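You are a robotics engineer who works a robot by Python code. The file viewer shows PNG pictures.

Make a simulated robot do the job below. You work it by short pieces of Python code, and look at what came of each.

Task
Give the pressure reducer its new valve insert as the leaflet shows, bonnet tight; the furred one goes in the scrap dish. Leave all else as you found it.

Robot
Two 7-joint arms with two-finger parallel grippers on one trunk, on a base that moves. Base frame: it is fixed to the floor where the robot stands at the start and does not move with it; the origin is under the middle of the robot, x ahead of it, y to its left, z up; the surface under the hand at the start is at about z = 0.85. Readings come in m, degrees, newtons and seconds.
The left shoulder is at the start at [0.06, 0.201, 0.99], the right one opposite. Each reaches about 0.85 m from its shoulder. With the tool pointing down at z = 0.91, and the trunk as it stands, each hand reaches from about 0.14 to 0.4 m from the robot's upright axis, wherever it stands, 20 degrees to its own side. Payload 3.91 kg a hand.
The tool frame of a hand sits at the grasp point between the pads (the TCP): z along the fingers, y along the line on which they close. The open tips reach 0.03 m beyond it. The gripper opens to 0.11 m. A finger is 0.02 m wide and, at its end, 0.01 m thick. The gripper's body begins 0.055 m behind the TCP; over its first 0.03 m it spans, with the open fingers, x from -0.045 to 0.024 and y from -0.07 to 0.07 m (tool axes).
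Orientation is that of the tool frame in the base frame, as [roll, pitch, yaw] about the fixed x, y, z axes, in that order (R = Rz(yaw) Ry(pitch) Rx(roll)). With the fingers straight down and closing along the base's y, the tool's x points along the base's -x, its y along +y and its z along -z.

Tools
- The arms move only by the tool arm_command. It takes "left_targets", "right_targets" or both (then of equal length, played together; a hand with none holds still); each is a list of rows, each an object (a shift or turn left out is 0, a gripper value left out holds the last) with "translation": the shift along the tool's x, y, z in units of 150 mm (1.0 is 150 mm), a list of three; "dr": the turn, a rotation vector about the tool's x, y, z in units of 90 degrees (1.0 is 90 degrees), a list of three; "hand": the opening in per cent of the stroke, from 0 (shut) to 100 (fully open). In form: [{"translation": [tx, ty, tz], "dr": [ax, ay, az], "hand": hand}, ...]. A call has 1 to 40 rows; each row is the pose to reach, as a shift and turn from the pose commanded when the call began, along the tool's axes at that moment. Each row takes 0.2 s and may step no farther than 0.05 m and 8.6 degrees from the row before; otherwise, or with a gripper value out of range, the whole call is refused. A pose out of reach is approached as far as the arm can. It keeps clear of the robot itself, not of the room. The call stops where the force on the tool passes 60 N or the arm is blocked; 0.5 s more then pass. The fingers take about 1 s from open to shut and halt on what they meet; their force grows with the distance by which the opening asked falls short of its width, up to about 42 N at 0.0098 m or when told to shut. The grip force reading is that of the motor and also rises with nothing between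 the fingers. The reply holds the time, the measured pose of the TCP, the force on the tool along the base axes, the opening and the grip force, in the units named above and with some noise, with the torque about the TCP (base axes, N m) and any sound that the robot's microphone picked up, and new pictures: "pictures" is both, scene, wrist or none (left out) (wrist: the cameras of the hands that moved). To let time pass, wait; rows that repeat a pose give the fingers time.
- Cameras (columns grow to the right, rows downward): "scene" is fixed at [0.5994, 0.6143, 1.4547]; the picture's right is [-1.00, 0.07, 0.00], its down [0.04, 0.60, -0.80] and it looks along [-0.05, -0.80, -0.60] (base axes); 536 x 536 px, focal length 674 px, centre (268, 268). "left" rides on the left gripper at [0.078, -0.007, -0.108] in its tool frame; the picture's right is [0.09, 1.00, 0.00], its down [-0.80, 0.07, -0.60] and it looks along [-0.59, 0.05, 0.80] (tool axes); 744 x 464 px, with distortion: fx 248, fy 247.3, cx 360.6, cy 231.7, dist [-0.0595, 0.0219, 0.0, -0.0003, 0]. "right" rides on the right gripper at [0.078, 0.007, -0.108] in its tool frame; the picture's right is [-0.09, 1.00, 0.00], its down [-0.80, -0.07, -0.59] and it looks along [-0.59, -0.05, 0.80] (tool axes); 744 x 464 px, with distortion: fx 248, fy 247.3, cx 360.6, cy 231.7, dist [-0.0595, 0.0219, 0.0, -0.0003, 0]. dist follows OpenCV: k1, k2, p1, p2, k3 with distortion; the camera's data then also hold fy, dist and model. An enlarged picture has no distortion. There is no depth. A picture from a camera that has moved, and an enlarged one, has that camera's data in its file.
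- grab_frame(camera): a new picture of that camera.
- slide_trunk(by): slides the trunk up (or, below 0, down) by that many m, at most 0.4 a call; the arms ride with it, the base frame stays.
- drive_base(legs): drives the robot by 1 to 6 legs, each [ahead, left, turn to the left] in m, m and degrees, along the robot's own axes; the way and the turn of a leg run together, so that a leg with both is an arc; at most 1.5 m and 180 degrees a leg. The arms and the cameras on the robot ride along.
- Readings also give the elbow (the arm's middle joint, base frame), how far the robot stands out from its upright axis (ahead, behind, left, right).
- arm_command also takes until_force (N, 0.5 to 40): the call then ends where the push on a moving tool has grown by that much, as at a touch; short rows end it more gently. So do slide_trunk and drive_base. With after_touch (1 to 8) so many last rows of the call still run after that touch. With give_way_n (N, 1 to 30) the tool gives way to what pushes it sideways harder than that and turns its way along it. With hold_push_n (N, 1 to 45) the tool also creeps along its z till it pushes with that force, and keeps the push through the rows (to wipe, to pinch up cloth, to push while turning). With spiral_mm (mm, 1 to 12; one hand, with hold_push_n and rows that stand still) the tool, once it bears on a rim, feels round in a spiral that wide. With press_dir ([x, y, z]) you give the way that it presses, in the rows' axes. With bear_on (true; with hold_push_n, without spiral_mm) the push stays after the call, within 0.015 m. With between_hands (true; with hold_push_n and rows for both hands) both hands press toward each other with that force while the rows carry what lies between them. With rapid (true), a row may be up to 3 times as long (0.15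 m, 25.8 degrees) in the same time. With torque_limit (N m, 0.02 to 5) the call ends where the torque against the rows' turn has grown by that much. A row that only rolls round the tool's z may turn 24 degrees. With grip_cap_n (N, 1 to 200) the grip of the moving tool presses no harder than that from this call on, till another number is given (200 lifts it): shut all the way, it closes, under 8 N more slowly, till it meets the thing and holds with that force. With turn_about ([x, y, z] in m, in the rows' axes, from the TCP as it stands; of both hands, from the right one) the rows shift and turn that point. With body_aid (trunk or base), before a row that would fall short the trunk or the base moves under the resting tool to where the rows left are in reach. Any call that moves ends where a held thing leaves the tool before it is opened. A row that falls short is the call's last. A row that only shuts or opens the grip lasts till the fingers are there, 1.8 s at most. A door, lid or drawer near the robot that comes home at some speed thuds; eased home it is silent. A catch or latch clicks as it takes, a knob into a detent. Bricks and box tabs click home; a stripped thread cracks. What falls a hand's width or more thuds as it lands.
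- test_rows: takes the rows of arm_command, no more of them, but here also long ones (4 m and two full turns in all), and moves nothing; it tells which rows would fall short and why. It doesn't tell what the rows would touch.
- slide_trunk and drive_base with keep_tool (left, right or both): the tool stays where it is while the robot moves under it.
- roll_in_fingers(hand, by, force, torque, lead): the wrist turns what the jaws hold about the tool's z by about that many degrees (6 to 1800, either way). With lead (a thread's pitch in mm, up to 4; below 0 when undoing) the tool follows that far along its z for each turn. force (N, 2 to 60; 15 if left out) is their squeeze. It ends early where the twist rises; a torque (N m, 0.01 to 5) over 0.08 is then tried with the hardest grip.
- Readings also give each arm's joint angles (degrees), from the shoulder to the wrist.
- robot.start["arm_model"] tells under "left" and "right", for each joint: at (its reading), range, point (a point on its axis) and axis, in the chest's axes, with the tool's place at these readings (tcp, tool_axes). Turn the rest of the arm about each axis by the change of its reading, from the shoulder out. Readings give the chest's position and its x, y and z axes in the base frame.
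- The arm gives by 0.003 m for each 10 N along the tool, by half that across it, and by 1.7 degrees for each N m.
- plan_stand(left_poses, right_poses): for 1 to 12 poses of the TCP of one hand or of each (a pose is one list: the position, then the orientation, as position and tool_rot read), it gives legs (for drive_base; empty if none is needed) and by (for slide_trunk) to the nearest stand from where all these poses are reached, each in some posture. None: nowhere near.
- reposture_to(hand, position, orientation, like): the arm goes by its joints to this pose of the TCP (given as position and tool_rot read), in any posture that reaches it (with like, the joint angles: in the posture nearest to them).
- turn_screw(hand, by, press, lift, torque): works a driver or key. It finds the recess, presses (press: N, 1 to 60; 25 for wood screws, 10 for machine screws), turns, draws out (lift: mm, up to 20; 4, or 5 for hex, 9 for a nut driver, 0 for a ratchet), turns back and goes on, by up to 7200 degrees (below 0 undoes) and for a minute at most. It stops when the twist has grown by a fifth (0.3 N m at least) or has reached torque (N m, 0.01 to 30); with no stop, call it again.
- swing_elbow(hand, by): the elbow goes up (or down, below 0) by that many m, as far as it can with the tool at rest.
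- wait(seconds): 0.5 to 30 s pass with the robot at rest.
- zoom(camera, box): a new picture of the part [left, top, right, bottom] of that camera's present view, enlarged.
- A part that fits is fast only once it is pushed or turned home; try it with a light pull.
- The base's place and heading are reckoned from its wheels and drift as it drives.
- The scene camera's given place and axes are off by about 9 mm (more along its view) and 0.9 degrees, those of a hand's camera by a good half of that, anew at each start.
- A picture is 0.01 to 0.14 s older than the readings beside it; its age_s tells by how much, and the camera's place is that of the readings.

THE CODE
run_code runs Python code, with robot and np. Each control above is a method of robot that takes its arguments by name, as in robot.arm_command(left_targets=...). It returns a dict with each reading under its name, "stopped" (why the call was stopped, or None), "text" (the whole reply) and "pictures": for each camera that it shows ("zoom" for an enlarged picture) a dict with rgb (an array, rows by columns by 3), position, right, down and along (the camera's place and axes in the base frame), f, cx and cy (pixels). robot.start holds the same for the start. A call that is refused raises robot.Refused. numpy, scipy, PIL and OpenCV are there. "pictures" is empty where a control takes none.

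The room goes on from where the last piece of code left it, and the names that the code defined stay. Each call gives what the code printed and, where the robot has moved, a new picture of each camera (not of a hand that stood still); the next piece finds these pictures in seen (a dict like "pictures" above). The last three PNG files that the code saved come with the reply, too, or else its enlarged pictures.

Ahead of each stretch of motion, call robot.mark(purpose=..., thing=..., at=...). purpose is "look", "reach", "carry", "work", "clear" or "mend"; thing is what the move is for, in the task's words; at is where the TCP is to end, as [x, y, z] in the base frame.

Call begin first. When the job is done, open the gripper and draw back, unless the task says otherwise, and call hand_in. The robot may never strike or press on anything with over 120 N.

Request:
begin()

```text
The code runs in /workdir/runs/start0.
t: 0.0
left_position: [0.4413, -0.0619, 1.0663]
left_tool_rot: [179.9, -0.1, 180.0]
left_ft_force: [0.3, 0.3, -0.1]
left_wrist_torque: [0.01, 0.0, -0.02]
left_opening: 0.1101
left_grip_force: 0.2
left_joint angles: [-44.9, 39.0, -5.2, 67.7, -11.9, 86.8, 42.5]
left_elbow: [0.2127, 0.1514, 1.2927]
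right_position: [0.2853, -0.4265, 1.0968]
right_tool_rot: [179.9, 0.1, -180.0]
right_ft_force: [-0.7, 0.7, 0.2]
right_wrist_torque: [0.0, -0.02, 0.04]
right_opening: 0.1099
right_grip_force: 0.1
right_joint angles: [27.7, -10.7, 2.3, 93.7, -17.6, 88.2, -26.3]
right_elbow: [0.0056, -0.2873, 1.3127]
trunk travel left (down, up): [-0.434, 0.156]
robot x, y, heading: [0.0017, 0.0002, 0.1]
stands out: [0.494, 0.287, 0.298, 0.497]
chest position: [0.0007, -0.0021, 0.99]
chest axes: [[1.0, 0.0, -0.0012], [0.0, 1.0, 0.001], [0.0012, -0.001, 1.0]]
at 0 s; pictures: scene, right, left
```

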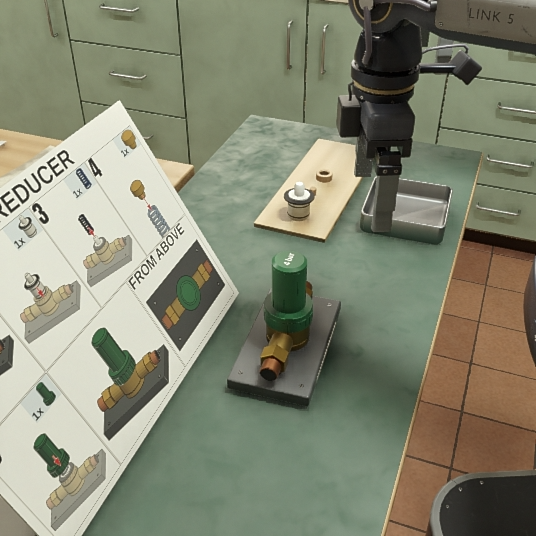

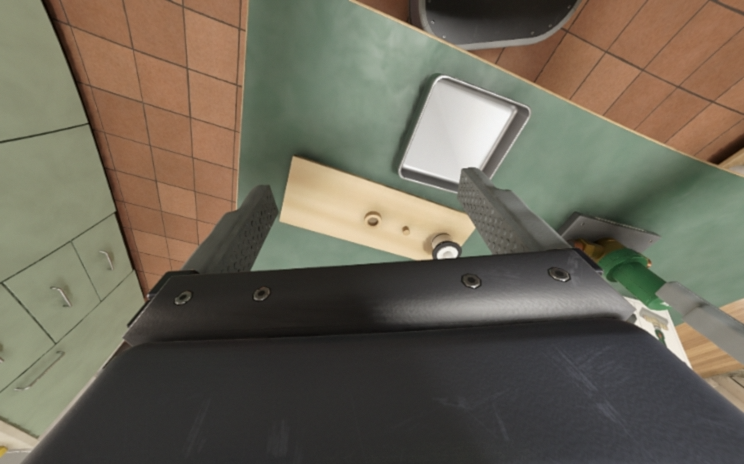

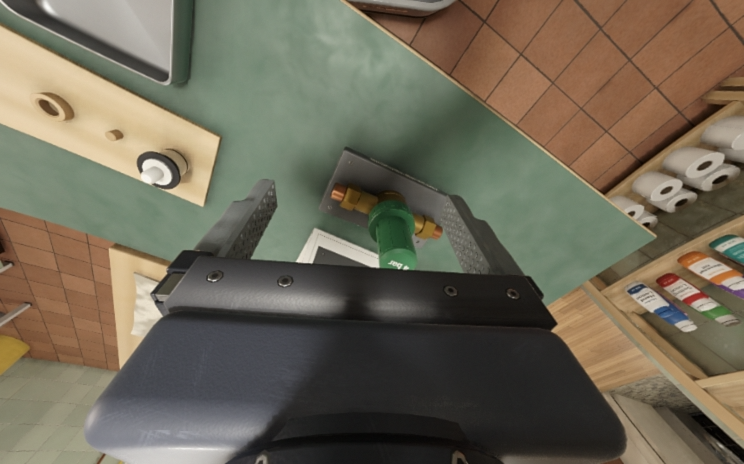

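```python
from PIL import Image
import json
def sv(p,name):
    Image.fromarray(np.asarray(p['rgb']).astype(np.uint8)).save(name)
def zm(cam,box,name=None):
    r=robot.zoom(camera=cam,box=box)
    p=r['pictures']['zoom']
    if name: sv(p,name)
    return p
p=zm('scene',[0,90,250,340],'a.png')
print({k:v for k,v in p.items() if k!='rgb'}, p['rgb'].shape)
p=zm('scene',[0,290,246,536],'b.png')
p=zm('scene',[210,240,380,410],'c.png')
print(robot.start.keys())
print(robot.start['arm_model'])
for c,p in robot.start['pictures'].items(): print(c,{k:v for k,v in p.items() if k!='rgb'})
```

```text
{'position': array([0.5994, 0.6143, 1.4547]), 'right': array([-0.9978,  0.066 ,  0.    ]), 'down': array([ 0.0398,  0.6018, -0.7977]), 'along': array([-0.0526, -0.7959, -0.6031]), 'f': 1445.2, 'cx': 574.6, 'cy': 381.6, 'age_s': 0.058} (536, 536, 3)
dict_keys(['stopped', 'text', 't', 'left_position', 'left_tool_rot', 'left_ft_force', 'left_wrist_torque', 'left_opening', 'left_grip_force', 'left_joint angles', 'left_elbow', 'right_position', 'right_tool_rot', 'right_ft_force', 'right_wrist_torque', 'right_opening', 'right_grip_force', 'right_joint angles', 'right_elbow', 'trunk travel left (down, up)', 'robot x, y, heading', 'stands out', 'chest position', 'chest axes', 'pictures', 'arm_model'])
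{'left': {'at': [-44.9, 38.97, -5.22, 67.67, -11.87, 86.77, 42.51], 'range': [[-129.0, 129.0], [-84.0, 118.0], [-147.0, 147.0], [2.0, 152.0], [-164.0, 164.0], [-115.0, 115.0], [-172.0, 172.0]], 'point': [[0.059, 0.1471, -0.151], [0.0588, 0.2024, 0.0001], [0.1038, 0.1873, 0.0896], [0.209, 0.1519, 0.2986], [0.2825, 0.0846, 0.2932], [0.4387, -0.0586, 0.2816], [0.4388, -0.0587, 0.2116]], 'axis': [[-0.0012, 0.3439, 0.939], [0.7061, 0.6652, -0.2427], [-0.4444, 0.1495, -0.8833], [0.653, 0.729, -0.2052], [-0.7361, 0.6747, 0.0545], [0.6757, 0.7372, 0.0002], [-0.0016, 0.0012, 1.0]], 'slides': [False, False, False, False, False, False, False], 'tcp': [0.439, -0.0588, 0.0766], 'tool_axes': [[-1.0, 0.0, -0.0016], [0.0, 1.0, -0.0012], [0.0016, -0.0012, -1.0]]}, 'right': {'at': [27.74, -10.73, 2.31, 93.69, -17.6, 88.2, -26.26], 'range': [[-129.0, 129.0], [-84.0, 118.0], [-147.0, 147.0], [2.0, 152.0], [-164.0, 164.0], [-115.0, 115.0], [-172.0, 172.0]], 'point': [[0.059, -0.1453, -0.1507], [0.0588, -0.2004, 0.0005], [0.0419, -0.2262, 0.0971], [0.0027, -0.2864, 0.3225], [0.0922, -0.3305, 0.3196], [0.2824, -0.4244, 0.3133], [0.2825, -0.4244, 0.2433]], 'axis': [[0.0012, 0.3419, -0.9397], [0.4652, 0.8317, 0.3032], [-0.166, -0.2545, 0.9527], [0.4298, 0.8509, 0.3022], [0.8964, -0.4423, -0.0295], [0.4425, 0.8968, -0.0001], [0.0016, -0.0009, -1.0]], 'slides': [False, False, False, False, False, False, False], 'tcp': [0.2827, -0.4246, 0.1083], 'tool_axes': [[-1.0, 0.0001, -0.0016], [0.0001, 1.0, -0.0009], [0.0016, -0.0009, -1.0]]}}
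scene {'position': array([0.5994, 0.6143, 1.4547]), 'right': array([-0.9978,  0.066 ,  0.    ]), 'down': array([ 0.0398,  0.6018, -0.7977]), 'along': array([-0.0526, -0.7959, -0.6031]), 'f': 674.1, 'cx': 268.0, 'cy': 268.0, 'age_s': 0.058}
right {'position': array([ 0.2086, -0.4205,  1.2055]), 'right': array([0.0885, 0.9961, 0.0015]), 'down': array([ 0.8016, -0.0722,  0.5935]), 'along': array([ 0.5913, -0.0513, -0.8048]), 'f': 248.0, 'cx': 360.6, 'cy': 231.7, 'fy': 247.3, 'dist': array([-0.0595,  0.0219,  0.    , -0.0003,  0.    ]), 'model': 'radial', 'age_s': 0.046}
left {'position': array([ 0.3646, -0.0673,  1.1746]), 'right': array([-8.820e-02,  9.961e-01,  8.000e-04]), 'down': array([0.8009, 0.0704, 0.5946]), 'along': array([ 0.5923,  0.053 , -0.804 ]), 'f': 248.0, 'cx': 360.6, 'cy': 231.7, 'fy': 247.3, 'dist': array([-0.0595,  0.0219,  0.    , -0.0003,  0.    ]), 'model': 'radial', 'age_s': 0.024}
at 0 s; pictures: a.png, b.png, c.png
```

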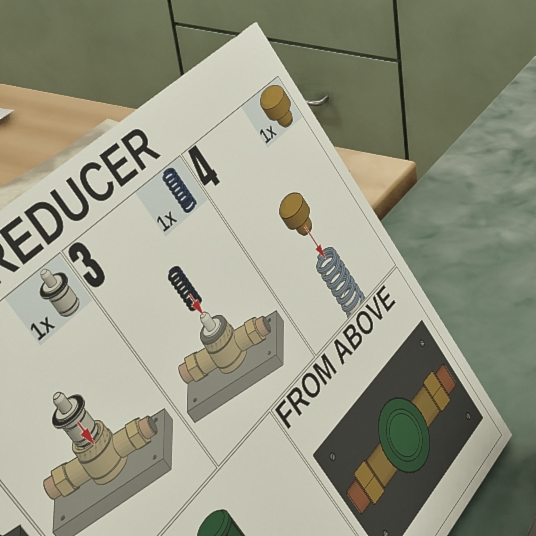

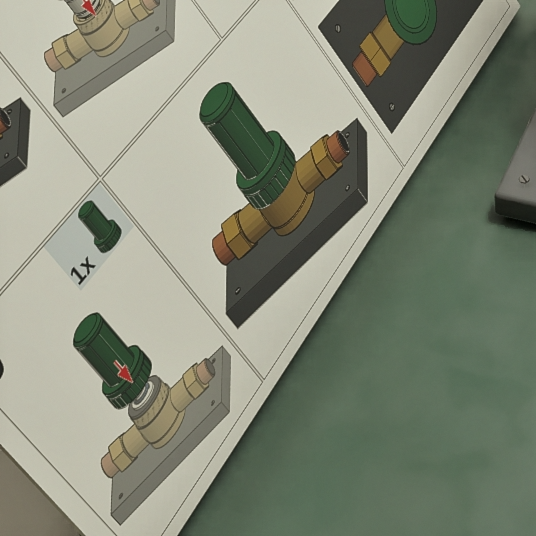

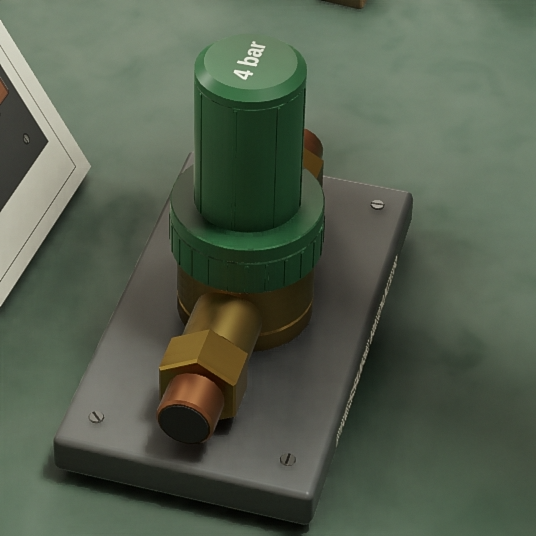

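```python
p=zm('scene',[250,130,370,250],'a.png')
p=zm('left',[0,40,240,220],'b.png')
p=zm('right',[270,130,490,280],'c.png')
```

```text
at 0 s; pictures: a.png, b.png, c.png
```

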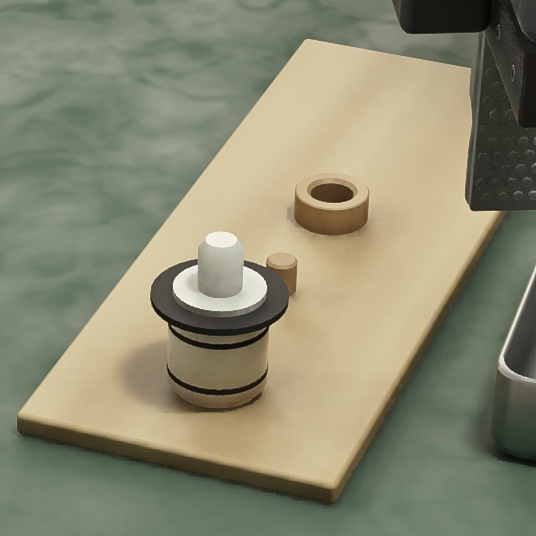

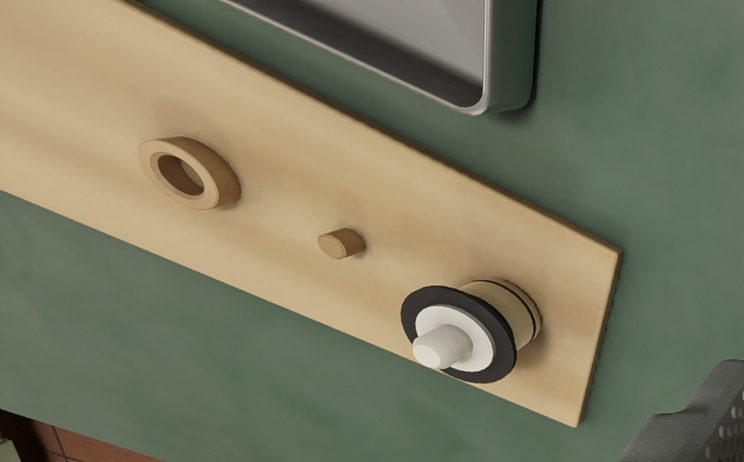

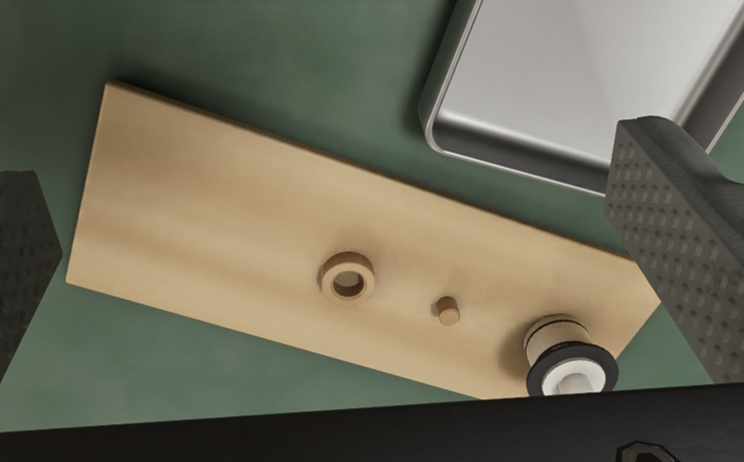

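```python
import cv2
from scipy.spatial.transform import Rotation as Rot
from scipy.optimize import least_squares
np.set_printoptions(precision=4,suppress=True)
def ray(p,u,v):
    if 'dist' in p and p.get('dist') is not None:
        K=np.array([[p['f'],0,p['cx']],[0,p.get('fy',p['f']),p['cy']],[0,0,1.]])
        x,y=cv2.undistortPointsIter(np.array([[[u,v]]],float),K,np.array(p['dist'],float),None,None,(3,100,1e-9))[0,0]
    else:
        x=(u-p['cx'])/p['f']; y=(v-p['cy'])/p.get('fy',p['f'])
    d=x*np.array(p['right'])+y*np.array(p['down'])+np.array(p['along'])
    return np.array(p['position'],float),d/np.linalg.norm(d)
def onz(p,u,v,z):
    o,d=ray(p,u,v); return o+d*(z-o[2])/d[2]
def tri(*obs):
    A=np.zeros((3,3));b=np.zeros(3);rs=[]
    for p,u,v in obs:
        o,d=ray(p,u,v);M=np.eye(3)-np.outer(d,d);A+=M;b+=M@o;rs.append((o,M))
    X=np.linalg.solve(A,b)
    return X,[round(float(np.linalg.norm(M@(X-o))),4) for o,M in rs]
def proj(p,X):
    X=np.atleast_2d(X)-np.array(p['position'])
    c=np.stack([X@np.array(p['right']),X@np.array(p['down']),X@np.array(p['along'])],1)
    x=c[:,0]/c[:,2];y=c[:,1]/c[:,2]
    if p.get('dist') is not None:
        k1,k2,p1,p2,k3=p['dist'];r2=x*x+y*y;s=1+k1*r2+k2*r2*r2+k3*r2**3
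        x,y=x*s+2*p1*x*y+p2*(r2+2*x*x),y*s+p1*(r2+2*y*y)+2*p2*x*y
    return np.stack([p['f']*x+p['cx'],p.get('fy',p['f'])*y+p['cy']],1)
S0=robot.start['pictures']
Lz=zm('left',[300,135,470,275],'a.png')
Rz_=zm('right',[545,190,705,330],'b.png')
print({k:v for k,v in Lz.items() if k!='rgb'})
Lz2=zm('left',[280,215,400,285],'c.png')
```

```text
{'position': array([ 0.3646, -0.0673,  1.1746]), 'right': array([-0.0882,  0.9961,  0.0008]), 'down': array([0.8009, 0.0704, 0.5946]), 'along': array([ 0.5923,  0.053 , -0.804 ]), 'f': 801.8, 'cx': 290.6, 'cy': 319.5, 'age_s': 0.024}
at 0 s; pictures: a.png, b.png, c.png
```

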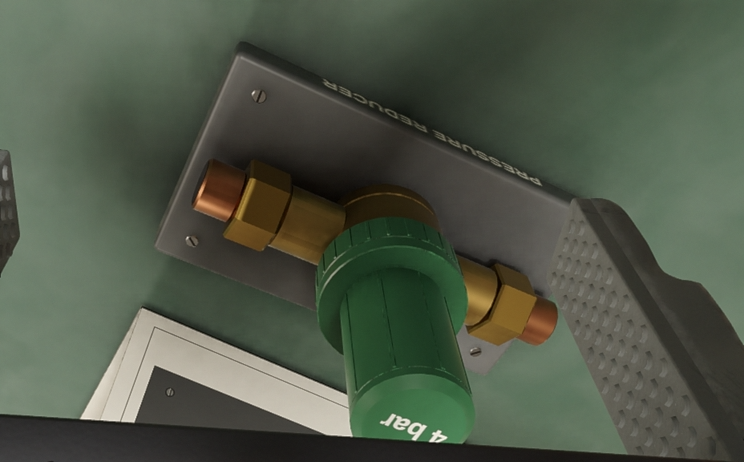

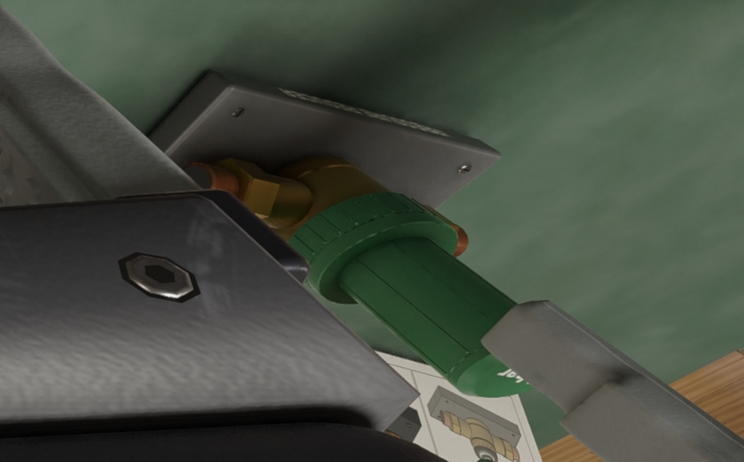

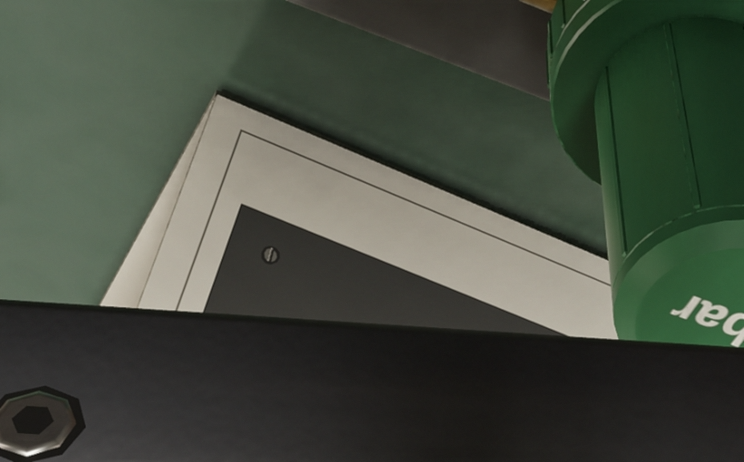

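```python
Sz=zm('scene',[210,240,380,410])
Sb=zm('scene',[250,130,370,250]); Lb=zm('left',[0,40,240,220]); Rb=zm('right',[270,130,490,280])
print('screw1',tri((Sz,377,204),(Lz,258,96),(Rz_,237,112)), tri((Lz,258,96),(Rz_,237,112)))
print('screw2',tri((Sz,96,416),(Lz,475,351)))
print('screw3',tri((Sz,288,459),(Rz_,464,168)))
print('bonnet top',tri((Sz,250,61),(Lz,414,428)))
print('insert top',tri((Sb,221,239),(Lb,427,355)))
print('peg top',tri((Sb,281.5,259),(Lb,332,246),(Rb,449,317)),tri((Lb,332,246),(Rb,449,317)))
print('ring top',tri((Sb,331.5,190),(Lb,178,174),(Rb,348,283)),tri((Lb,178,174),(Rb,348,283)))
print('board c1',tri((Sb,333,490),(Lb,619,253)))
print('board c2',tri((Sb,17,418),(Lb,577,427)))
print('board c3',tri((Sb,306,39),(Rb,67,282)))
print('leaflet corner',tri((S0['scene'],238,293),(Lz2,217,92)))
for uv in [(436,75),(530,106),(399,174),(490,185)]: print('dish',onz(S0['right'],*uv,0.88))
```

```text
screw1 (array([ 0.4741, -0.0676,  0.8737]), [0.0022, 0.0061, 0.0038]) (array([ 0.4753, -0.0679,  0.8736]), [0.0049, 0.0049])
screw2 (array([0.5968, 0.0444, 0.8707]), [0.0025, 0.0025])
screw3 (array([0.5232, 0.0752, 0.8716]), [0.0018, 0.0018])
bonnet top (array([ 0.5348, -0.0125,  0.9929]), [0.002, 0.002])
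insert top (array([ 0.4914, -0.287 ,  0.9327]), [0.0003, 0.0003])
peg top (array([ 0.463 , -0.3635,  0.8756]), [0.005, 0.0067, 0.0032]) (array([ 0.4689, -0.3651,  0.868 ]), [0.0025, 0.0025])
ring top (array([ 0.437 , -0.4182,  0.8734]), [0.0055, 0.0073, 0.0031]) (array([ 0.4429, -0.4209,  0.8649]), [0.0027, 0.0027])
board c1 (array([ 0.4594, -0.2275,  0.8692]), [0.003, 0.003])
board c2 (array([ 0.5634, -0.2781,  0.8686]), [0.0009, 0.0009])
board c3 (array([ 0.4234, -0.5728,  0.866 ]), [0.0011, 0.0011])
leaflet corner (array([ 0.594 , -0.1181,  0.8593]), [0.0013, 0.0013])
dish [ 0.2354 -0.3367  0.88  ]
dish [ 0.2764 -0.219   0.88  ]
dish [ 0.3525 -0.3789  0.88  ]
dish [ 0.3803 -0.2463  0.88  ]
at 0 s; pictures: 012_zoom.png, 013_zoom.png, 014_zoom.png
```

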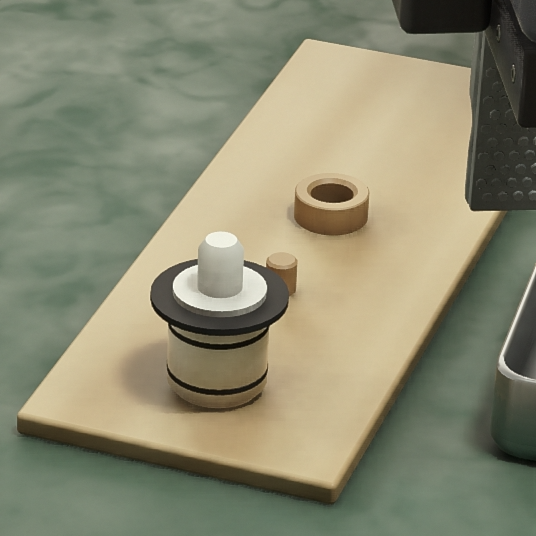

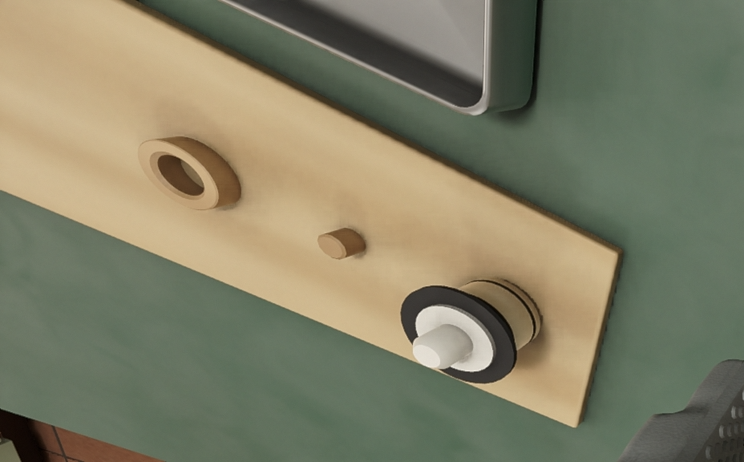

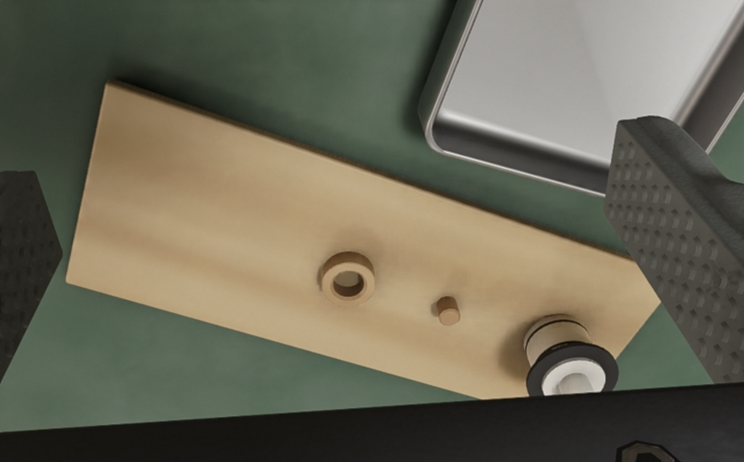

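```python
def P(x,y,z,yaw=0): return [x,y,z,180,0,180+yaw]
for name,L,R in [
 ('left bonnet',[P(.535,-.012,.97),P(.535,-.012,1.09)],None),
 ('right all',None,[P(.535,-.012,.94),P(.535,-.012,1.06),P(.491,-.287,.93),P(.465,-.365,.91),P(.44,-.42,.9),P(.31,-.3,.93)]),
 ('right all yaw',None,[P(.535,-.012,.94,30),P(.535,-.012,1.06,30),P(.491,-.287,.93,30),P(.465,-.365,.91,30),P(.44,-.42,.9,30),P(.31,-.3,.93,30)]),
 ('left all',[P(.535,-.012,.94),P(.535,-.012,1.06),P(.491,-.287,.93),P(.465,-.365,.91),P(.44,-.42,.9),P(.31,-.3,.93)],None),
 ]:
    kw={}
    if L: kw['left_poses']=L
    if R: kw['right_poses']=R
    r=robot.plan_stand(**kw); print(name,r['text'])
# leaflet geometry
sc=S0['scene']
A=onz(sc,238,293,0.857);B=onz(sc,80,535,0.857);u=(B-A)/np.linalg.norm(B-A);print(A,B,u,np.degrees(np.arctan2(u[0],u[1])))
o,d=ray(sc,120,100);t=((A-o)@u)/(d@u);T=o+t*d;print('top',T,np.linalg.norm(T-A))
v=(T-A)/np.linalg.norm(T-A)
big=zm('scene',[0,90,446,536])
H=np.linalg.norm(T-A);W=0.48
gs=np.linspace(W,0,1200);gt=np.linspace(H,0,int(1200*H/W))
G=A+gs[None,:,None]*u+gt[:,None,None]*v
out=np.zeros(G.shape[:2]+(3,),np.uint8)
for box in [[0,90,150,240],[0,230,150,380],[0,380,156,536],[100,150,250,300],[100,280,250,430],[0,300,150,450]]:
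    p=zm('scene',box);uv=proj(p,G.reshape(-1,3)).reshape(G.shape[:2]+(2,)).astype(np.float32)
    im=cv2.remap(np.asarray(p['rgb']).astype(np.uint8),uv[...,0],uv[...,1],cv2.INTER_LINEAR)
    m=(uv[...,0]>1)&(uv[...,0]<534)&(uv[...,1]>1)&(uv[...,1]<534);out[m]=im[m]
Image.fromarray(out).save('a.png')
LA,Lu,Lv,LH=A,u,v,H
```

```text
left bonnet legs: [[0.0, 0.0, -15.0]]
by: 0.1
right all legs: [[0.0, 0.0, 15.0]]
by: 0.0
right all yaw legs: [[0.0, 0.0, 15.0]]
by: 0.0
left all legs: [[0.0, -0.225, 0.0], [0.0, 0.0, -15.0]]
by: 0.0
[ 0.5931 -0.1193  0.857 ] [0.7564 0.2397 0.857 ] [0.4142 0.9102 0.    ] 24.466964214836004
top [ 0.7291 -0.1812  1.1198] 0.3023355421761749
at 0 s; pictures: scene, a.png
```

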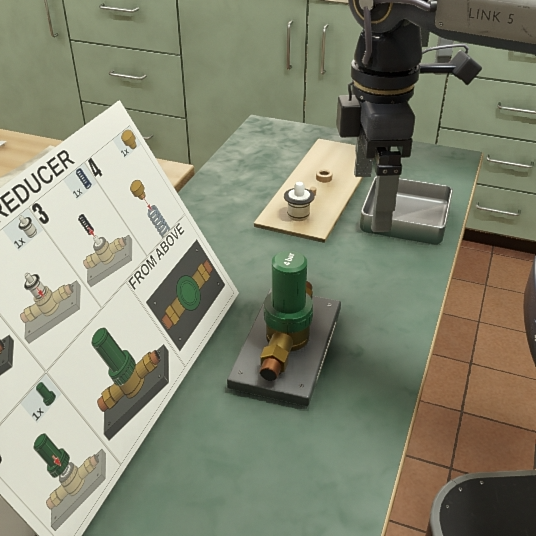

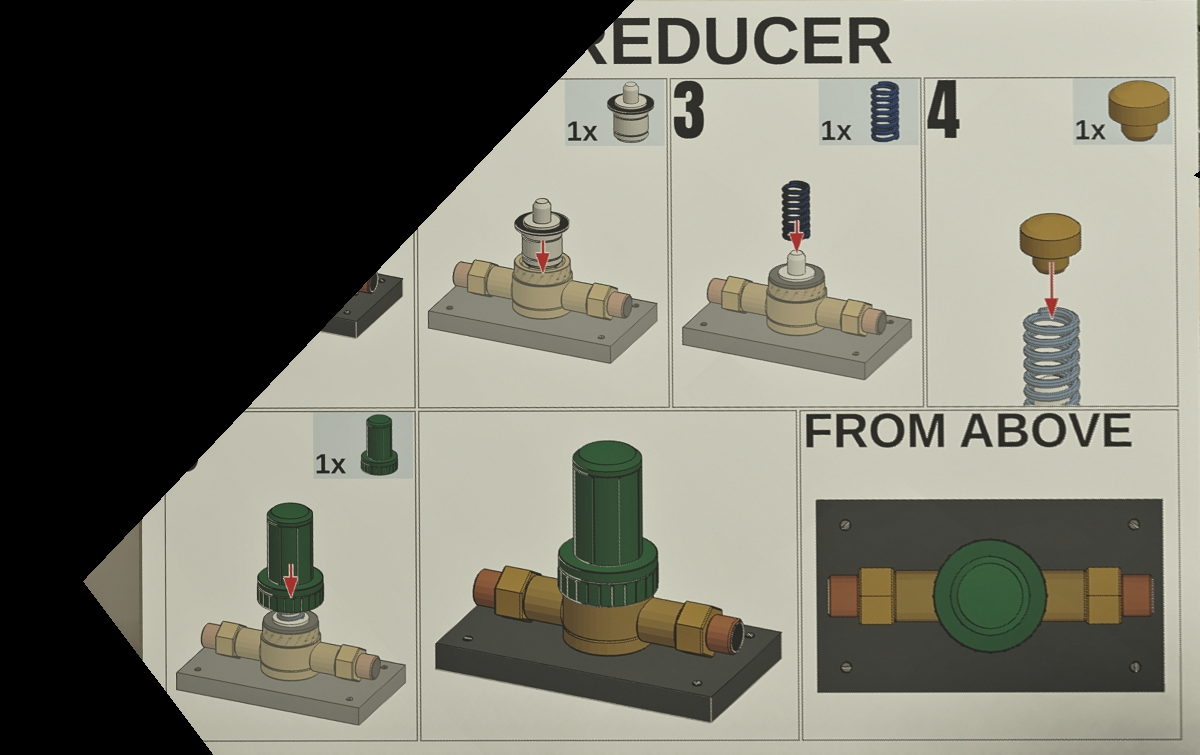

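```python
AM=robot.start['arm_model']
state=dict(robot.start)
def Rof(rpy): return Rot.from_euler('xyz',rpy,degrees=True).as_matrix()
def Rdown(yaw): return Rof([180,0,180+yaw])
def fk(h,q,chest=None,cR=None,full=False):
    m=AM[h];T=np.eye(4);pts=[]
    for i in range(7):
        a=np.array(m['axis'][i]);a=a/np.linalg.norm(a);p=np.array(m['point'][i])
        R=Rot.from_rotvec(a*np.radians(q[i]-m['at'][i])).as_matrix()
        E=np.eye(4);E[:3,:3]=R;E[:3,3]=p-R@p;pts.append(T[:3,:3]@p+T[:3,3]);T=T@E
    pos=T[:3,:3]@np.array(m['tcp'])+T[:3,3];R=T[:3,:3]@np.array(m['tool_axes']).T
    c=np.array(state['chest position']) if chest is None else chest
    C=np.array(state['chest axes']).T if cR is None else cR
    if full: return C@pos+c,C@R,[C@p+c for p in pts]
    return C@pos+c,C@R
def ik(h,pos,R,q0=None,chest=None,cR=None,margin=3):
    m=AM[h];rg=np.array(m['range'],float);rg[:,0]+=margin;rg[:,1]-=margin
    q0=np.clip(np.array(state[h+'_joint angles'] if q0 is None else q0,float),rg[:,0]+.01,rg[:,1]-.01)
    def f(q):
        p,r=fk(h,q,chest,cR)
        return np.r_[(p-pos)*1000,Rot.from_matrix(r@R.T).as_rotvec()*200,(q-q0)*0.005]
    s=least_squares(f,q0,bounds=(rg[:,0],rg[:,1]))
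    return s.x,np.linalg.norm(s.fun[:6])
print(fk('left',state['left_joint angles']))
for h,pos,yaw in [('left',(.535,-.012,.97),0),('left',(.535,-.012,1.09),0),('left',(.45,.22,1.09),0),('right',(.535,-.012,.94),30),('right',(.535,-.012,1.06),30),('right',(.491,-.287,.93),30),('right',(.44,-.42,.9),30),('right',(.31,-.3,.92),30)]:
    q,e=ik(h,np.array(pos),Rdown(yaw));print(h,pos,q.round(0),round(e,2),fk(h,q,full=True)[2][3])
def rows_to(h,poses,p0=None,R0=None):
    p0=np.array(state[h+'_position']) if p0 is None else p0;R0=Rof(state[h+'_tool_rot']) if R0 is None else R0
    out=[]
    for p,R in poses:
        out.append({'translation':list(map(float,R0.T@(np.array(p)-p0)/0.15)),'dr':list(map(float,Rot.from_matrix(R0.T@R).as_rotvec()/(np.pi/2)))})
    return out
print(robot.test_rows(left_targets=rows_to('left',[((.535,-.012,1.05),Rdown(0)),((.535,-.012,.97),Rdown(0)),((.535,-.012,1.09),Rdown(0))]))['text'])
print(robot.test_rows(right_targets=rows_to('right',[((.44,-.42,.9),Rdown(30)),((.491,-.287,.93),Rdown(30)),((.31,-.3,.92),Rdown(30))]))['text'])
print(robot.test_rows(left_targets=rows_to('left',[((.42,.25,1.08),Rdown(0))]*3),right_targets=rows_to('right',[((.44,-.42,1.05),Rdown(30)),((.535,-.012,1.06),Rdown(30)),((.535,-.012,.94),Rdown(30))]))['text'])
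```

```text
(array([ 0.4396, -0.061 ,  1.0656]), array([[-1.    ,  0.0007, -0.0004],
       [ 0.0007,  1.    ,  0.0011],
       [ 0.0004,  0.0011, -1.    ]]))
left (0.535, -0.012, 0.97) [-32.  49.  -7.  64. -13.  77.  32.] 0.0 [0.276  0.1474 1.2443]
left (0.535, -0.012, 1.09) [-35.  48.  -6.  44. -13.  98.  30.] 0.0 [0.2668 0.1411 1.2505]
left (0.45, 0.22, 1.09) [-25.  16. -16.  81. -16.  87.  10.] 0.0 [0.1434 0.2759 1.3088]
right (0.535, -0.012, 0.94) [-21.  49.   9.  69. -25.  74.   7.] 0.0 [ 0.2958 -0.1925  1.2318]
right (0.535, -0.012, 1.06) [-26.  45.   9.  53. -23.  93.   4.] 0.0 [ 0.2764 -0.1858  1.2489]
right (0.491, -0.287, 0.93) [ 11.  27.  10.  89. -27.  66. -21.] 0.0 [ 0.2103 -0.3328  1.2632]
right (0.44, -0.42, 0.9) [ 28.  23.   6.  92. -24.  60. -41.] 0.0 [ 0.1752 -0.3676  1.2615]
right (0.31, -0.3, 0.92) [ 20.  -0.  10. 125. -25.  54. -26.] 0.0 [ 0.0579 -0.3178  1.3079]
every row is in reach
every row is in reach
every row is in reach
at 0 s; pictures: scene
```

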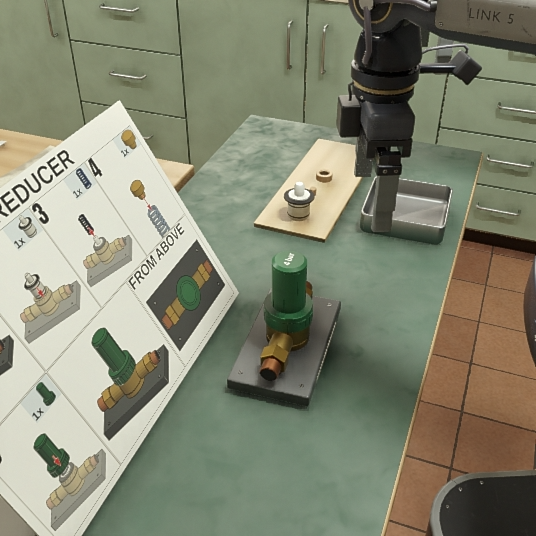

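```python
from scipy.spatial.transform import Slerp
def upd(r):
    state.update({k:v for k,v in r.items() if k!='pictures'});return r
def pose(h): return np.array(state[h+'_position'],float),Rof(state[h+'_tool_rot'])
def yawof(h): return (state[h+'_tool_rot'][2])%360-180
def show(r,h):
    print('t',r['t'],'stopped',r['stopped'],'|',h,r[h+'_position'],r[h+'_tool_rot'],'F',r[h+'_ft_force'],'T',r[h+'_wrist_torque'],'open',r[h+'_opening'],'grip',r[h+'_grip_force'],'q',r[h+'_joint angles'])
def polyline(pts,blend):
    pts=[np.array(p,float) for p in pts];out=[pts[0]]
    for i in range(1,len(pts)-1):
        a,b,c=pts[i-1],pts[i],pts[i+1];la=np.linalg.norm(b-a);lc=np.linalg.norm(c-b)
        if la<1e-6 or lc<1e-6: out.append(b);continue
        s=b+(a-b)/la*min(blend,la*.5);e=b+(c-b)/lc*min(blend,lc*.5)
        for t in np.linspace(0,1,12): out.append((1-t)**2*s+2*t*(1-t)*b+t*t*e)
    out.append(pts[-1]);out=np.array(out)
    return out,np.r_[0,np.cumsum(np.linalg.norm(np.diff(out,axis=0),axis=1))]
def path(h,wps,R1=None,hand=None,step=0.035,n=None,blend=0.03,turn=(0,1),hand_at=0.0):
    p0,R0=pose(h);R1=R0 if R1 is None else R1
    pl,s=polyline([p0]+list(wps),blend);L=s[-1]
    rv=Rot.from_matrix(R0.T@R1).as_rotvec();ang=np.degrees(np.linalg.norm(rv))
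    if n is None: n=int(max(2,np.ceil(1.35*L/step),np.ceil(1.35*ang/8.0/(turn[1]-turn[0]))))
    rows=[]
    for k in range(1,n+1):
        t=k/n;f=0.35*t+0.65*(3*t*t-2*t**3)
        p=np.array([np.interp(f*L,s,pl[:,j]) for j in range(3)])
        g=np.clip((f-turn[0])/(turn[1]-turn[0]),0,1)
        row={'translation':[float(x) for x in R0.T@(p-p0)/0.15],'dr':[float(x) for x in rv*g/(np.pi/2)]}
        if hand is not None and f>=hand_at: row['hand']=float(hand)
        rows.append(row)
    return rows
def go(h,wps,R1=None,hand=None,step=0.035,n=None,blend=0.03,turn=(0,1),hand_at=0.0,**kw):
    r=upd(robot.arm_command(**{h+'_targets':path(h,wps,R1,hand,step,n,blend,turn,hand_at)},**kw));show(r,h);return r
def grip(h,val,**kw):
    r=upd(robot.arm_command(**{h+'_targets':[{'hand':float(val)}]},**kw));show(r,h);return r
def mark(pu,th,at): robot.mark(purpose=pu,thing=th,at=[float(x) for x in at])
def zat(cam,X,half,name=None):
    p=robot.grab_frame(camera=cam)['pictures'][cam];u,v=proj(p,X)[0];H_,W_=p['rgb'].shape[:2]
    hw=half*W_/H_;u=min(max(u,hw),W_-hw);v=min(max(v,half),H_-half)
    return zm(cam,[int(round(u-hw)),int(round(v-half)),int(round(u+hw)),int(round(v+half))],name)
mark('reach','bonnet',[.535,-.012,.968])
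r=go('left',[(.535,-.012,1.048)],Rdown(-45),hand=75)
L1=zat('left',[.535,-.012,.9],95,'a.png')
S1=zm('scene',[220,170,360,310],'b.png')
```

```text
t 2.6 stopped None | left [0.5337, -0.0111, 1.0482] [180.0, -0.2, 134.8] F [-0.1, 0.0, 0.3] T [-0.01, -0.02, -0.01] open 0.083 grip 0.0 q [-30.4, 47.0, 2.4, 53.2, -18.7, 90.9, -11.4]
at 3 s; pictures: scene, left, a.png, b.png
```

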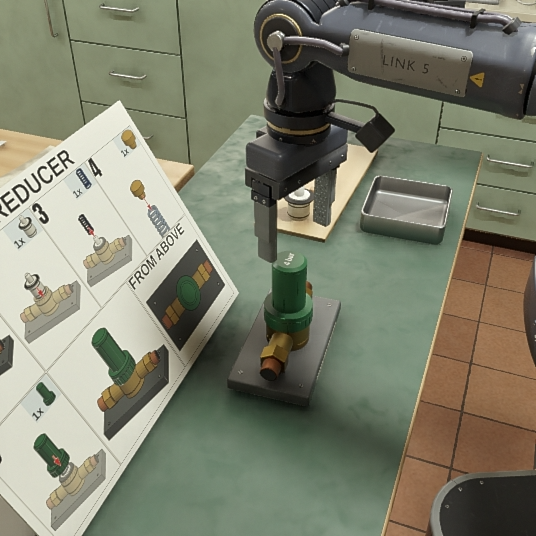

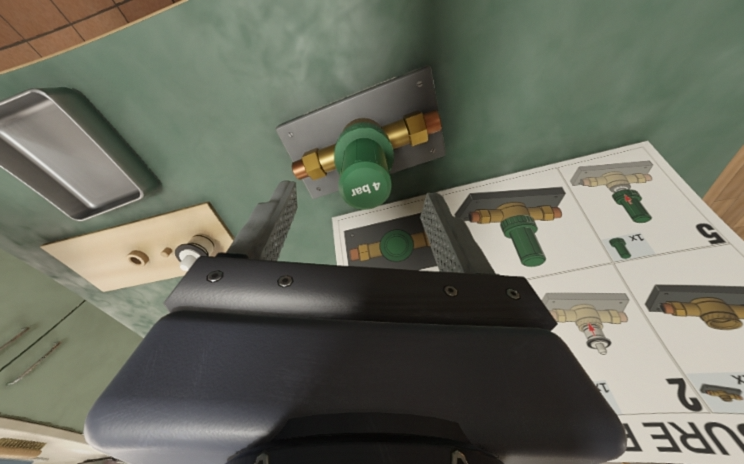

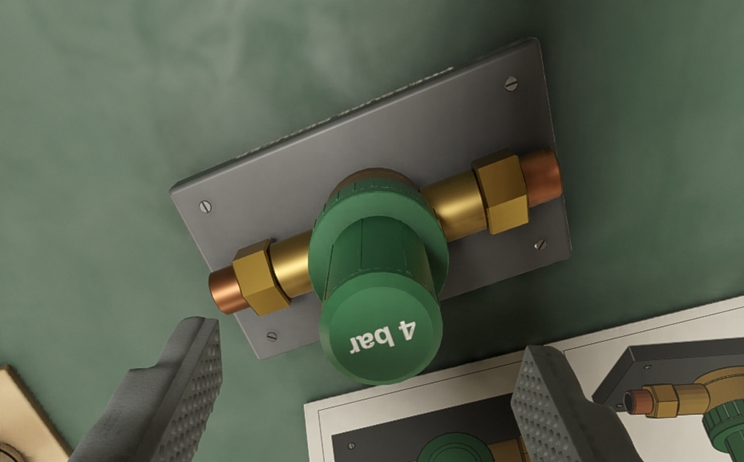

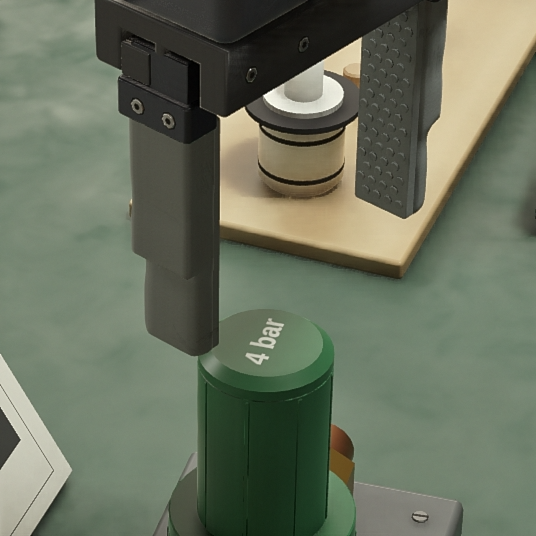

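```python
p=zm('left',[500,230,744,464]);Image.fromarray(np.asarray(p['rgb']).astype(np.uint8)[::-1,::-1]).save('a.png')
L1f=zm('left',[265,130,465,255],'b.png')
L1b=zm('left',[35,185,245,310],'c.png')
PL1=pose('left')
```

```text
at 3 s; pictures: a.png, b.png, c.png
```

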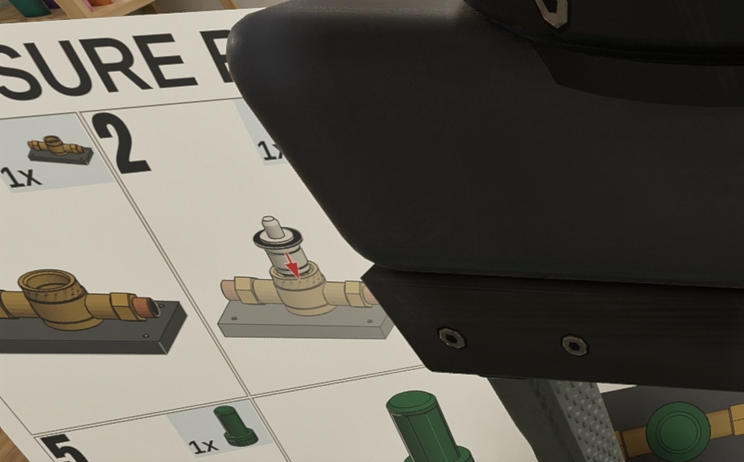

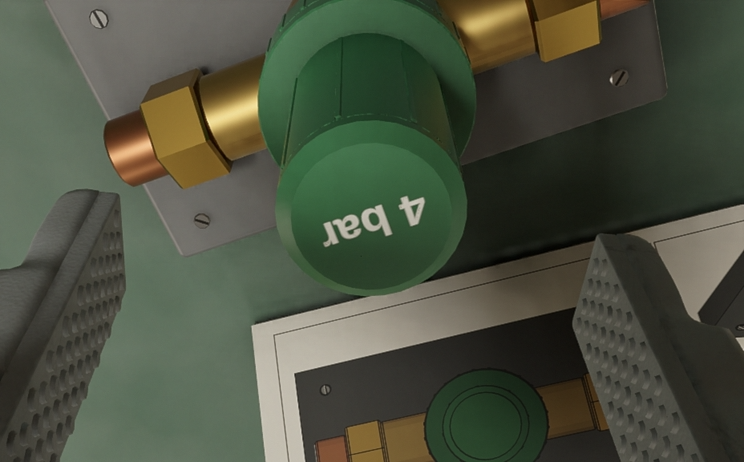

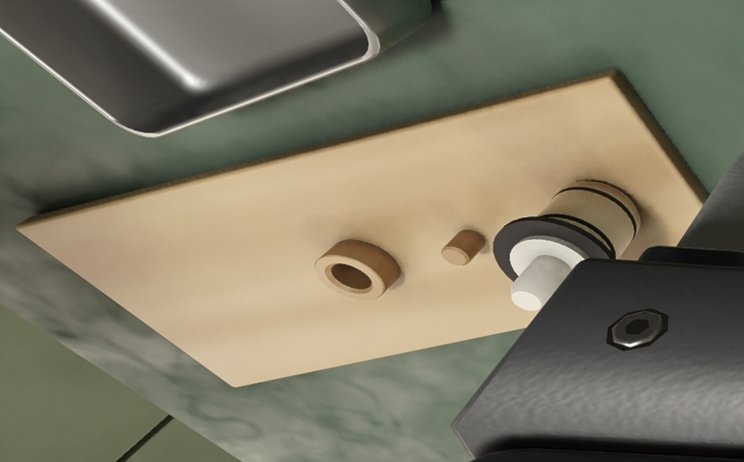

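```python
PL0=(np.array(robot.start['left_position']),Rof(robot.start['left_tool_rot']))
PR0=(np.array(robot.start['right_position']),Rof(robot.start['right_tool_rot']))
OBS=[];TOBS=[]
def ob(cam,p,view,**pts):
    for k,uv in pts.items(): OBS.append((cam,p,view,k,np.array(uv[:2],float),uv[2] if len(uv)>2 else 1.0))
def tob(cam,p,view,tp,op,**pts):
    for k,uv in pts.items(): TOBS.append((cam,p,view,tp,op,k,np.array(uv[:2],float),uv[2] if len(uv)>2 else 1.5))
ob('scene',Sz,'S',s1=(377,204),s2=(96,416),s3=(288,459),btop=(250,61,1.5))
ob('scene',Sb,'S',itop=(221,239),peg=(281.5,259),ring=(331.5,190),c1=(333,490,3),c2=(17,418,3),c3=(306,39,3))
ob('scene',S1,'S',lc=(73,470,2),lf=(54,470,1.5))
ob('left',Lz,'L0',s1=(258,96),s4=(192,241),s2=(475,351),lc=(141,307,2),lf=(153,327),ls=(169.5,392))
ob('left',Lb,'L0',itop=(427,355),peg=(332,246),ring=(178,174),c1=(619,253,3),c2=(577,427,3))
ob('right',Rz_,'R0',s1=(237,112),s3=(464,168))
ob('right',Rb,'R0',peg=(449,317),ring=(348,283),c3=(67,282,3),c4=(107,83,3))
ob('left',L1,'L1',s1=(205.5,206.5),s3=(511,84),s2=(540,245),s4=(272,337))
ob('left',L1f,'L1',btop=(373,219,2),lc=(251,325,2),lf=(274,335),ls=(325,389.5))
ob('left',L1b,'L1',itop=(526,301),peg=(455,256),ring=(350,276),c1=(612,74,3),c4=(17,227,3),c3=(235,387,3))
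tob('left',L1f,'L1',PL1,.083,fpm=(119,194,3),fmm=(126,285,3),fpp=(599,235,3),fmp=(573,322,3))
tob('left',Lz,'L0',PL0,.110,fpm=(9,151,3),fmm=(19,235,3),fpp=(573,199,3),fmp=(549,278,3))
tob('right',Rb,'R0',PR0,.110,fpm=(35,172,3),fmm=(62,254,3),fpp=(618,121,3),fmp=(605,205,3))
tob('left',S0['left'],'L0',PL0,.11,r1m=(214.5,276.5,.7),r2m=(285,281,.7),r2p=(450.5,291,.7),r1p=(513.5,294,.7))
tob('right',S0['right'],'R0',PR0,.11,r1m=(183,297.5,.7),r2m=(261.5,294,.7),r2p=(471,281,.7),r1p=(559.5,274,.7))
tob('scene',S1,'S',PL1,.083,fmm=(356,199,4),fpm=(408,218,4),r1p=(251,74,2),r2p=(304,44,2))
CAMS=['scene','left','right'];COR={c:np.zeros(6) for c in CAMS}
def corr(p,c,extra=None):
    c=COR[c] if isinstance(c,str) else c
    if extra is not None: c=c+extra
    M=np.array([p['right'],p['down'],p['along']]).T
    q=dict(p);q['position']=np.array(p['position'])+M@c[:3];M=M@Rot.from_rotvec(c[3:]).as_matrix()
    q['right'],q['down'],q['along']=M.T;return q
PT={}
def toolpt(k,g,op):
    if k[0]=='f': return np.array([g[0]*(1 if k[1]=='p' else -1),(op/2+g[6])*(1 if k[2]=='p' else -1),g[1]])
    return np.array([g[2],(g[4] if k[1]=='1' else g[5])*(1 if k[2]=='p' else -1),g[3]])
def ba(verbose=True):
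    global G_,VIEW
    names=sorted({o[3] for o in OBS});views=sorted({o[2] for o in OBS if o[2]!='S'})
    for k in names:
        if k not in PT: PT[k]=tri(*[(corr(o[1],o[0]),*o[4]) for o in OBS if o[3]==k])[0]
    g0=np.array([.009,.03,.024,-.065,.04,.02,0.])
    x0=np.r_[np.concatenate([COR[c] for c in CAMS]),g0,np.zeros(6*len(views)),np.concatenate([PT[k] for k in names])]
    def un(x):
        C={c:x[6*i:6*i+6] for i,c in enumerate(CAMS)};g=x[18:25];V={v:x[25+6*i:31+6*i] for i,v in enumerate(views)};V['S']=np.zeros(6)
        b=25+6*len(views);return C,g,V,{k:x[b+3*i:b+3*i+3] for i,k in enumerate(names)}
    def f(x):
        C,g,V,X=un(x);res=[];cache={}
        for cam,p,view,k,uv,s in OBS:
            if id(p) not in cache: cache[id(p)]=corr(p,C[cam],V[view])
            res.append((proj(cache[id(p)],X[k])[0]-uv)/s)
        cache={}
        for cam,p,view,tp,op,k,uv,s in TOBS:
            if id(p) not in cache: cache[id(p)]=corr(p,C[cam])
            res.append((proj(cache[id(p)],tp[0]+tp[1]@toolpt(k,g,op))[0]-uv)/s)
        for c in CAMS: res.append(C[c]/(np.array([.009,.009,.015,.016,.016,.016])*(1 if c=='scene' else .6)))
        for v in views: res.append(V[v]/np.array([.0004]*3+[.0015]*3))
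        res.append((g-g0)/np.array([.002,.001,.02,.02,.02,.02,.0005]))
        res.append(np.array([X['s1'][2]-X[k][2] for k in ('s2','s3','s4')]+[X['c1'][2]-X[k][2] for k in ('c2','c3','c4')])/.0003)
        return np.concatenate(res)
    s=least_squares(f,x0,x_scale=0.001);C,g,V,X=un(s.x);COR.update(C);PT.update(X);G_=g;VIEW=V
    if verbose:
        sd=np.sqrt(np.diag(np.linalg.inv(s.jac.T@s.jac)));_,_,_,SX=un(sd)
        print('cost',s.cost,len(s.fun),len(x0));print(COR,g)
        for k in names: print(k,X[k],SX[k])
        rr=s.fun[:2*(len(OBS)+len(TOBS))].reshape(-1,2)
        for o,e in zip([(o[2],o[3]) for o in OBS]+[(o[2],o[5]) for o in TOBS],rr):
            if np.linalg.norm(e)>2: print('res',o,e)
        print('centre',np.mean([X[k] for k in('s1','s2','s3','s4')],0))
ba()
```

```text
cost 31.933814789266197 183 88
{'scene': array([ 0.0032, -0.0064,  0.0123, -0.0091, -0.0118, -0.0059]), 'left': array([-0.0028,  0.0011, -0.0055,  0.0009,  0.0098, -0.001 ]), 'right': array([-0.0024,  0.0036,  0.01  , -0.0031,  0.002 ,  0.0034])} [ 0.0092  0.0301  0.0237 -0.0648  0.0447  0.0245  0.0006]
btop [ 0.5394 -0.0122  0.9906] [0.0006 0.0007 0.0015]
c1 [ 0.4653 -0.2391  0.8549] [0.001  0.0012 0.0019]
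c2 [ 0.5723 -0.2898  0.855 ] [0.0013 0.0017 0.0019]
c3 [ 0.4369 -0.5777  0.8549] [0.0015 0.0018 0.0019]
c4 [ 0.3301 -0.5277  0.8549] [0.0014 0.0016 0.0019]
itop [ 0.4996 -0.3044  0.9175] [0.0008 0.001  0.0015]
lc [ 0.5988 -0.1201  0.8546] [0.001  0.0011 0.0019]
lf [ 0.6057 -0.1132  0.8608] [0.0009 0.0008 0.0016]
ls [ 0.6251 -0.1022  0.8866] [0.0012 0.0009 0.0019]
peg [ 0.4701 -0.3678  0.8704] [0.0009 0.0007 0.0016]
ring [ 0.4443 -0.4226  0.8679] [0.001  0.0008 0.0016]
s1 [ 0.4798 -0.07    0.8703] [0.0007 0.0006 0.0015]
s2 [0.5996 0.0453 0.8703] [0.0009 0.0008 0.0015]
s3 [0.5302 0.0705 0.8703] [0.0008 0.0008 0.0015]
s4 [ 0.5491 -0.0947  0.8703] [0.0008 0.0007 0.0015]
res ('L1', 'fpm') [2.1399 1.3796]
res ('L1', 'fmm') [1.6216 1.6598]
res ('L1', 'fpp') [1.594  1.2968]
res ('L1', 'fmp') [1.8542 1.0922]
res ('L0', 'fmp') [-1.3928 -1.88  ]
centre [ 0.5397 -0.0122  0.8703]
at 3 s; pictures: none, as the robot has not moved
```

```python
AX=np.array([.5395,-.0122])
def rz(p,cam,u,v,ax):
    # side point of a circle about the vertical axis ax: radius and height
    o,d=ray(corr(p,cam),u,v);t=((ax-o[:2])@d[:2])/(d[:2]@d[:2]);X=o+t*d
    return round(float(np.cross(np.r_[d[:2]/np.linalg.norm(d[:2]),0],np.r_[X[:2]-ax,0])[2]),4),round(float(X[2]),4)
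def frontz(p,cam,u,v,ax,r):
    o,d=ray(corr(p,cam),u,v);a=d[:2]@d[:2];w=o[:2]-ax;b=w@d[:2];c=w@w-r*r
    t=(-b-np.sqrt(b*b-a*c))/a;return round(float((o+t*d)[2]),4)
print('tower',rz(Sz,'scene',195,70,AX),rz(Sz,'scene',306,70,AX))
print('collar',rz(Sz,'scene',169,205,AX),rz(Sz,'scene',325,205,AX))
print('tower foot',frontz(Sz,'scene',247,231,AX,.021),'collar top edge',frontz(Sz,'scene',247,251,AX,.03),'collar bottom',frontz(Sz,'scene',247,293,AX,.03))
IX=PT['itop'][:2]
print('stem',rz(Sb,'scene',198,255,IX),rz(Sb,'scene',244,255,IX),'foot',frontz(Sb,'scene',220,296,IX,.008))
print('plate',rz(Sb,'scene',173,285,IX),rz(Sb,'scene',267,285,IX))
print('diaphragm',rz(Sb,'scene',150,295,IX),rz(Sb,'scene',289,295,IX))
print('body',rz(Sb,'scene',167,365,IX),rz(Sb,'scene',268,365,IX),'bottom',frontz(Sb,'scene',217,409,IX,.016))
print('peg',rz(Sb,'scene',266,263,PT['peg'][:2]),rz(Sb,'scene',297,263,PT['peg'][:2]))
print('ring',[rz(Sb,'scene',u,190,PT['ring'][:2]) for u in (294,305,310,353,358,369)])
```

```text
tower (0.0201, 0.9866) (-0.0202, 0.9877)
collar (0.0299, 0.9224) (-0.0295, 0.9242)
tower foot 0.9274 collar top edge 0.9255 collar bottom 0.9043
stem (0.0079, 0.9108) (-0.0081, 0.9112) foot 0.8992
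plate (0.0164, 0.8985) (-0.0165, 0.8994)
diaphragm (0.0245, 0.8943) (-0.0244, 0.8958)
body (0.018, 0.8651) (-0.0181, 0.8662) bottom 0.8572
peg (0.0057, 0.8685) (-0.0059, 0.869)
ring [(0.0148, 0.8674), (0.0106, 0.8676), (0.0086, 0.8676), (-0.0081, 0.8685), (-0.01, 0.8686), (-0.0142, 0.8689)]
at 3 s; pictures: none, as the robot has not moved
```

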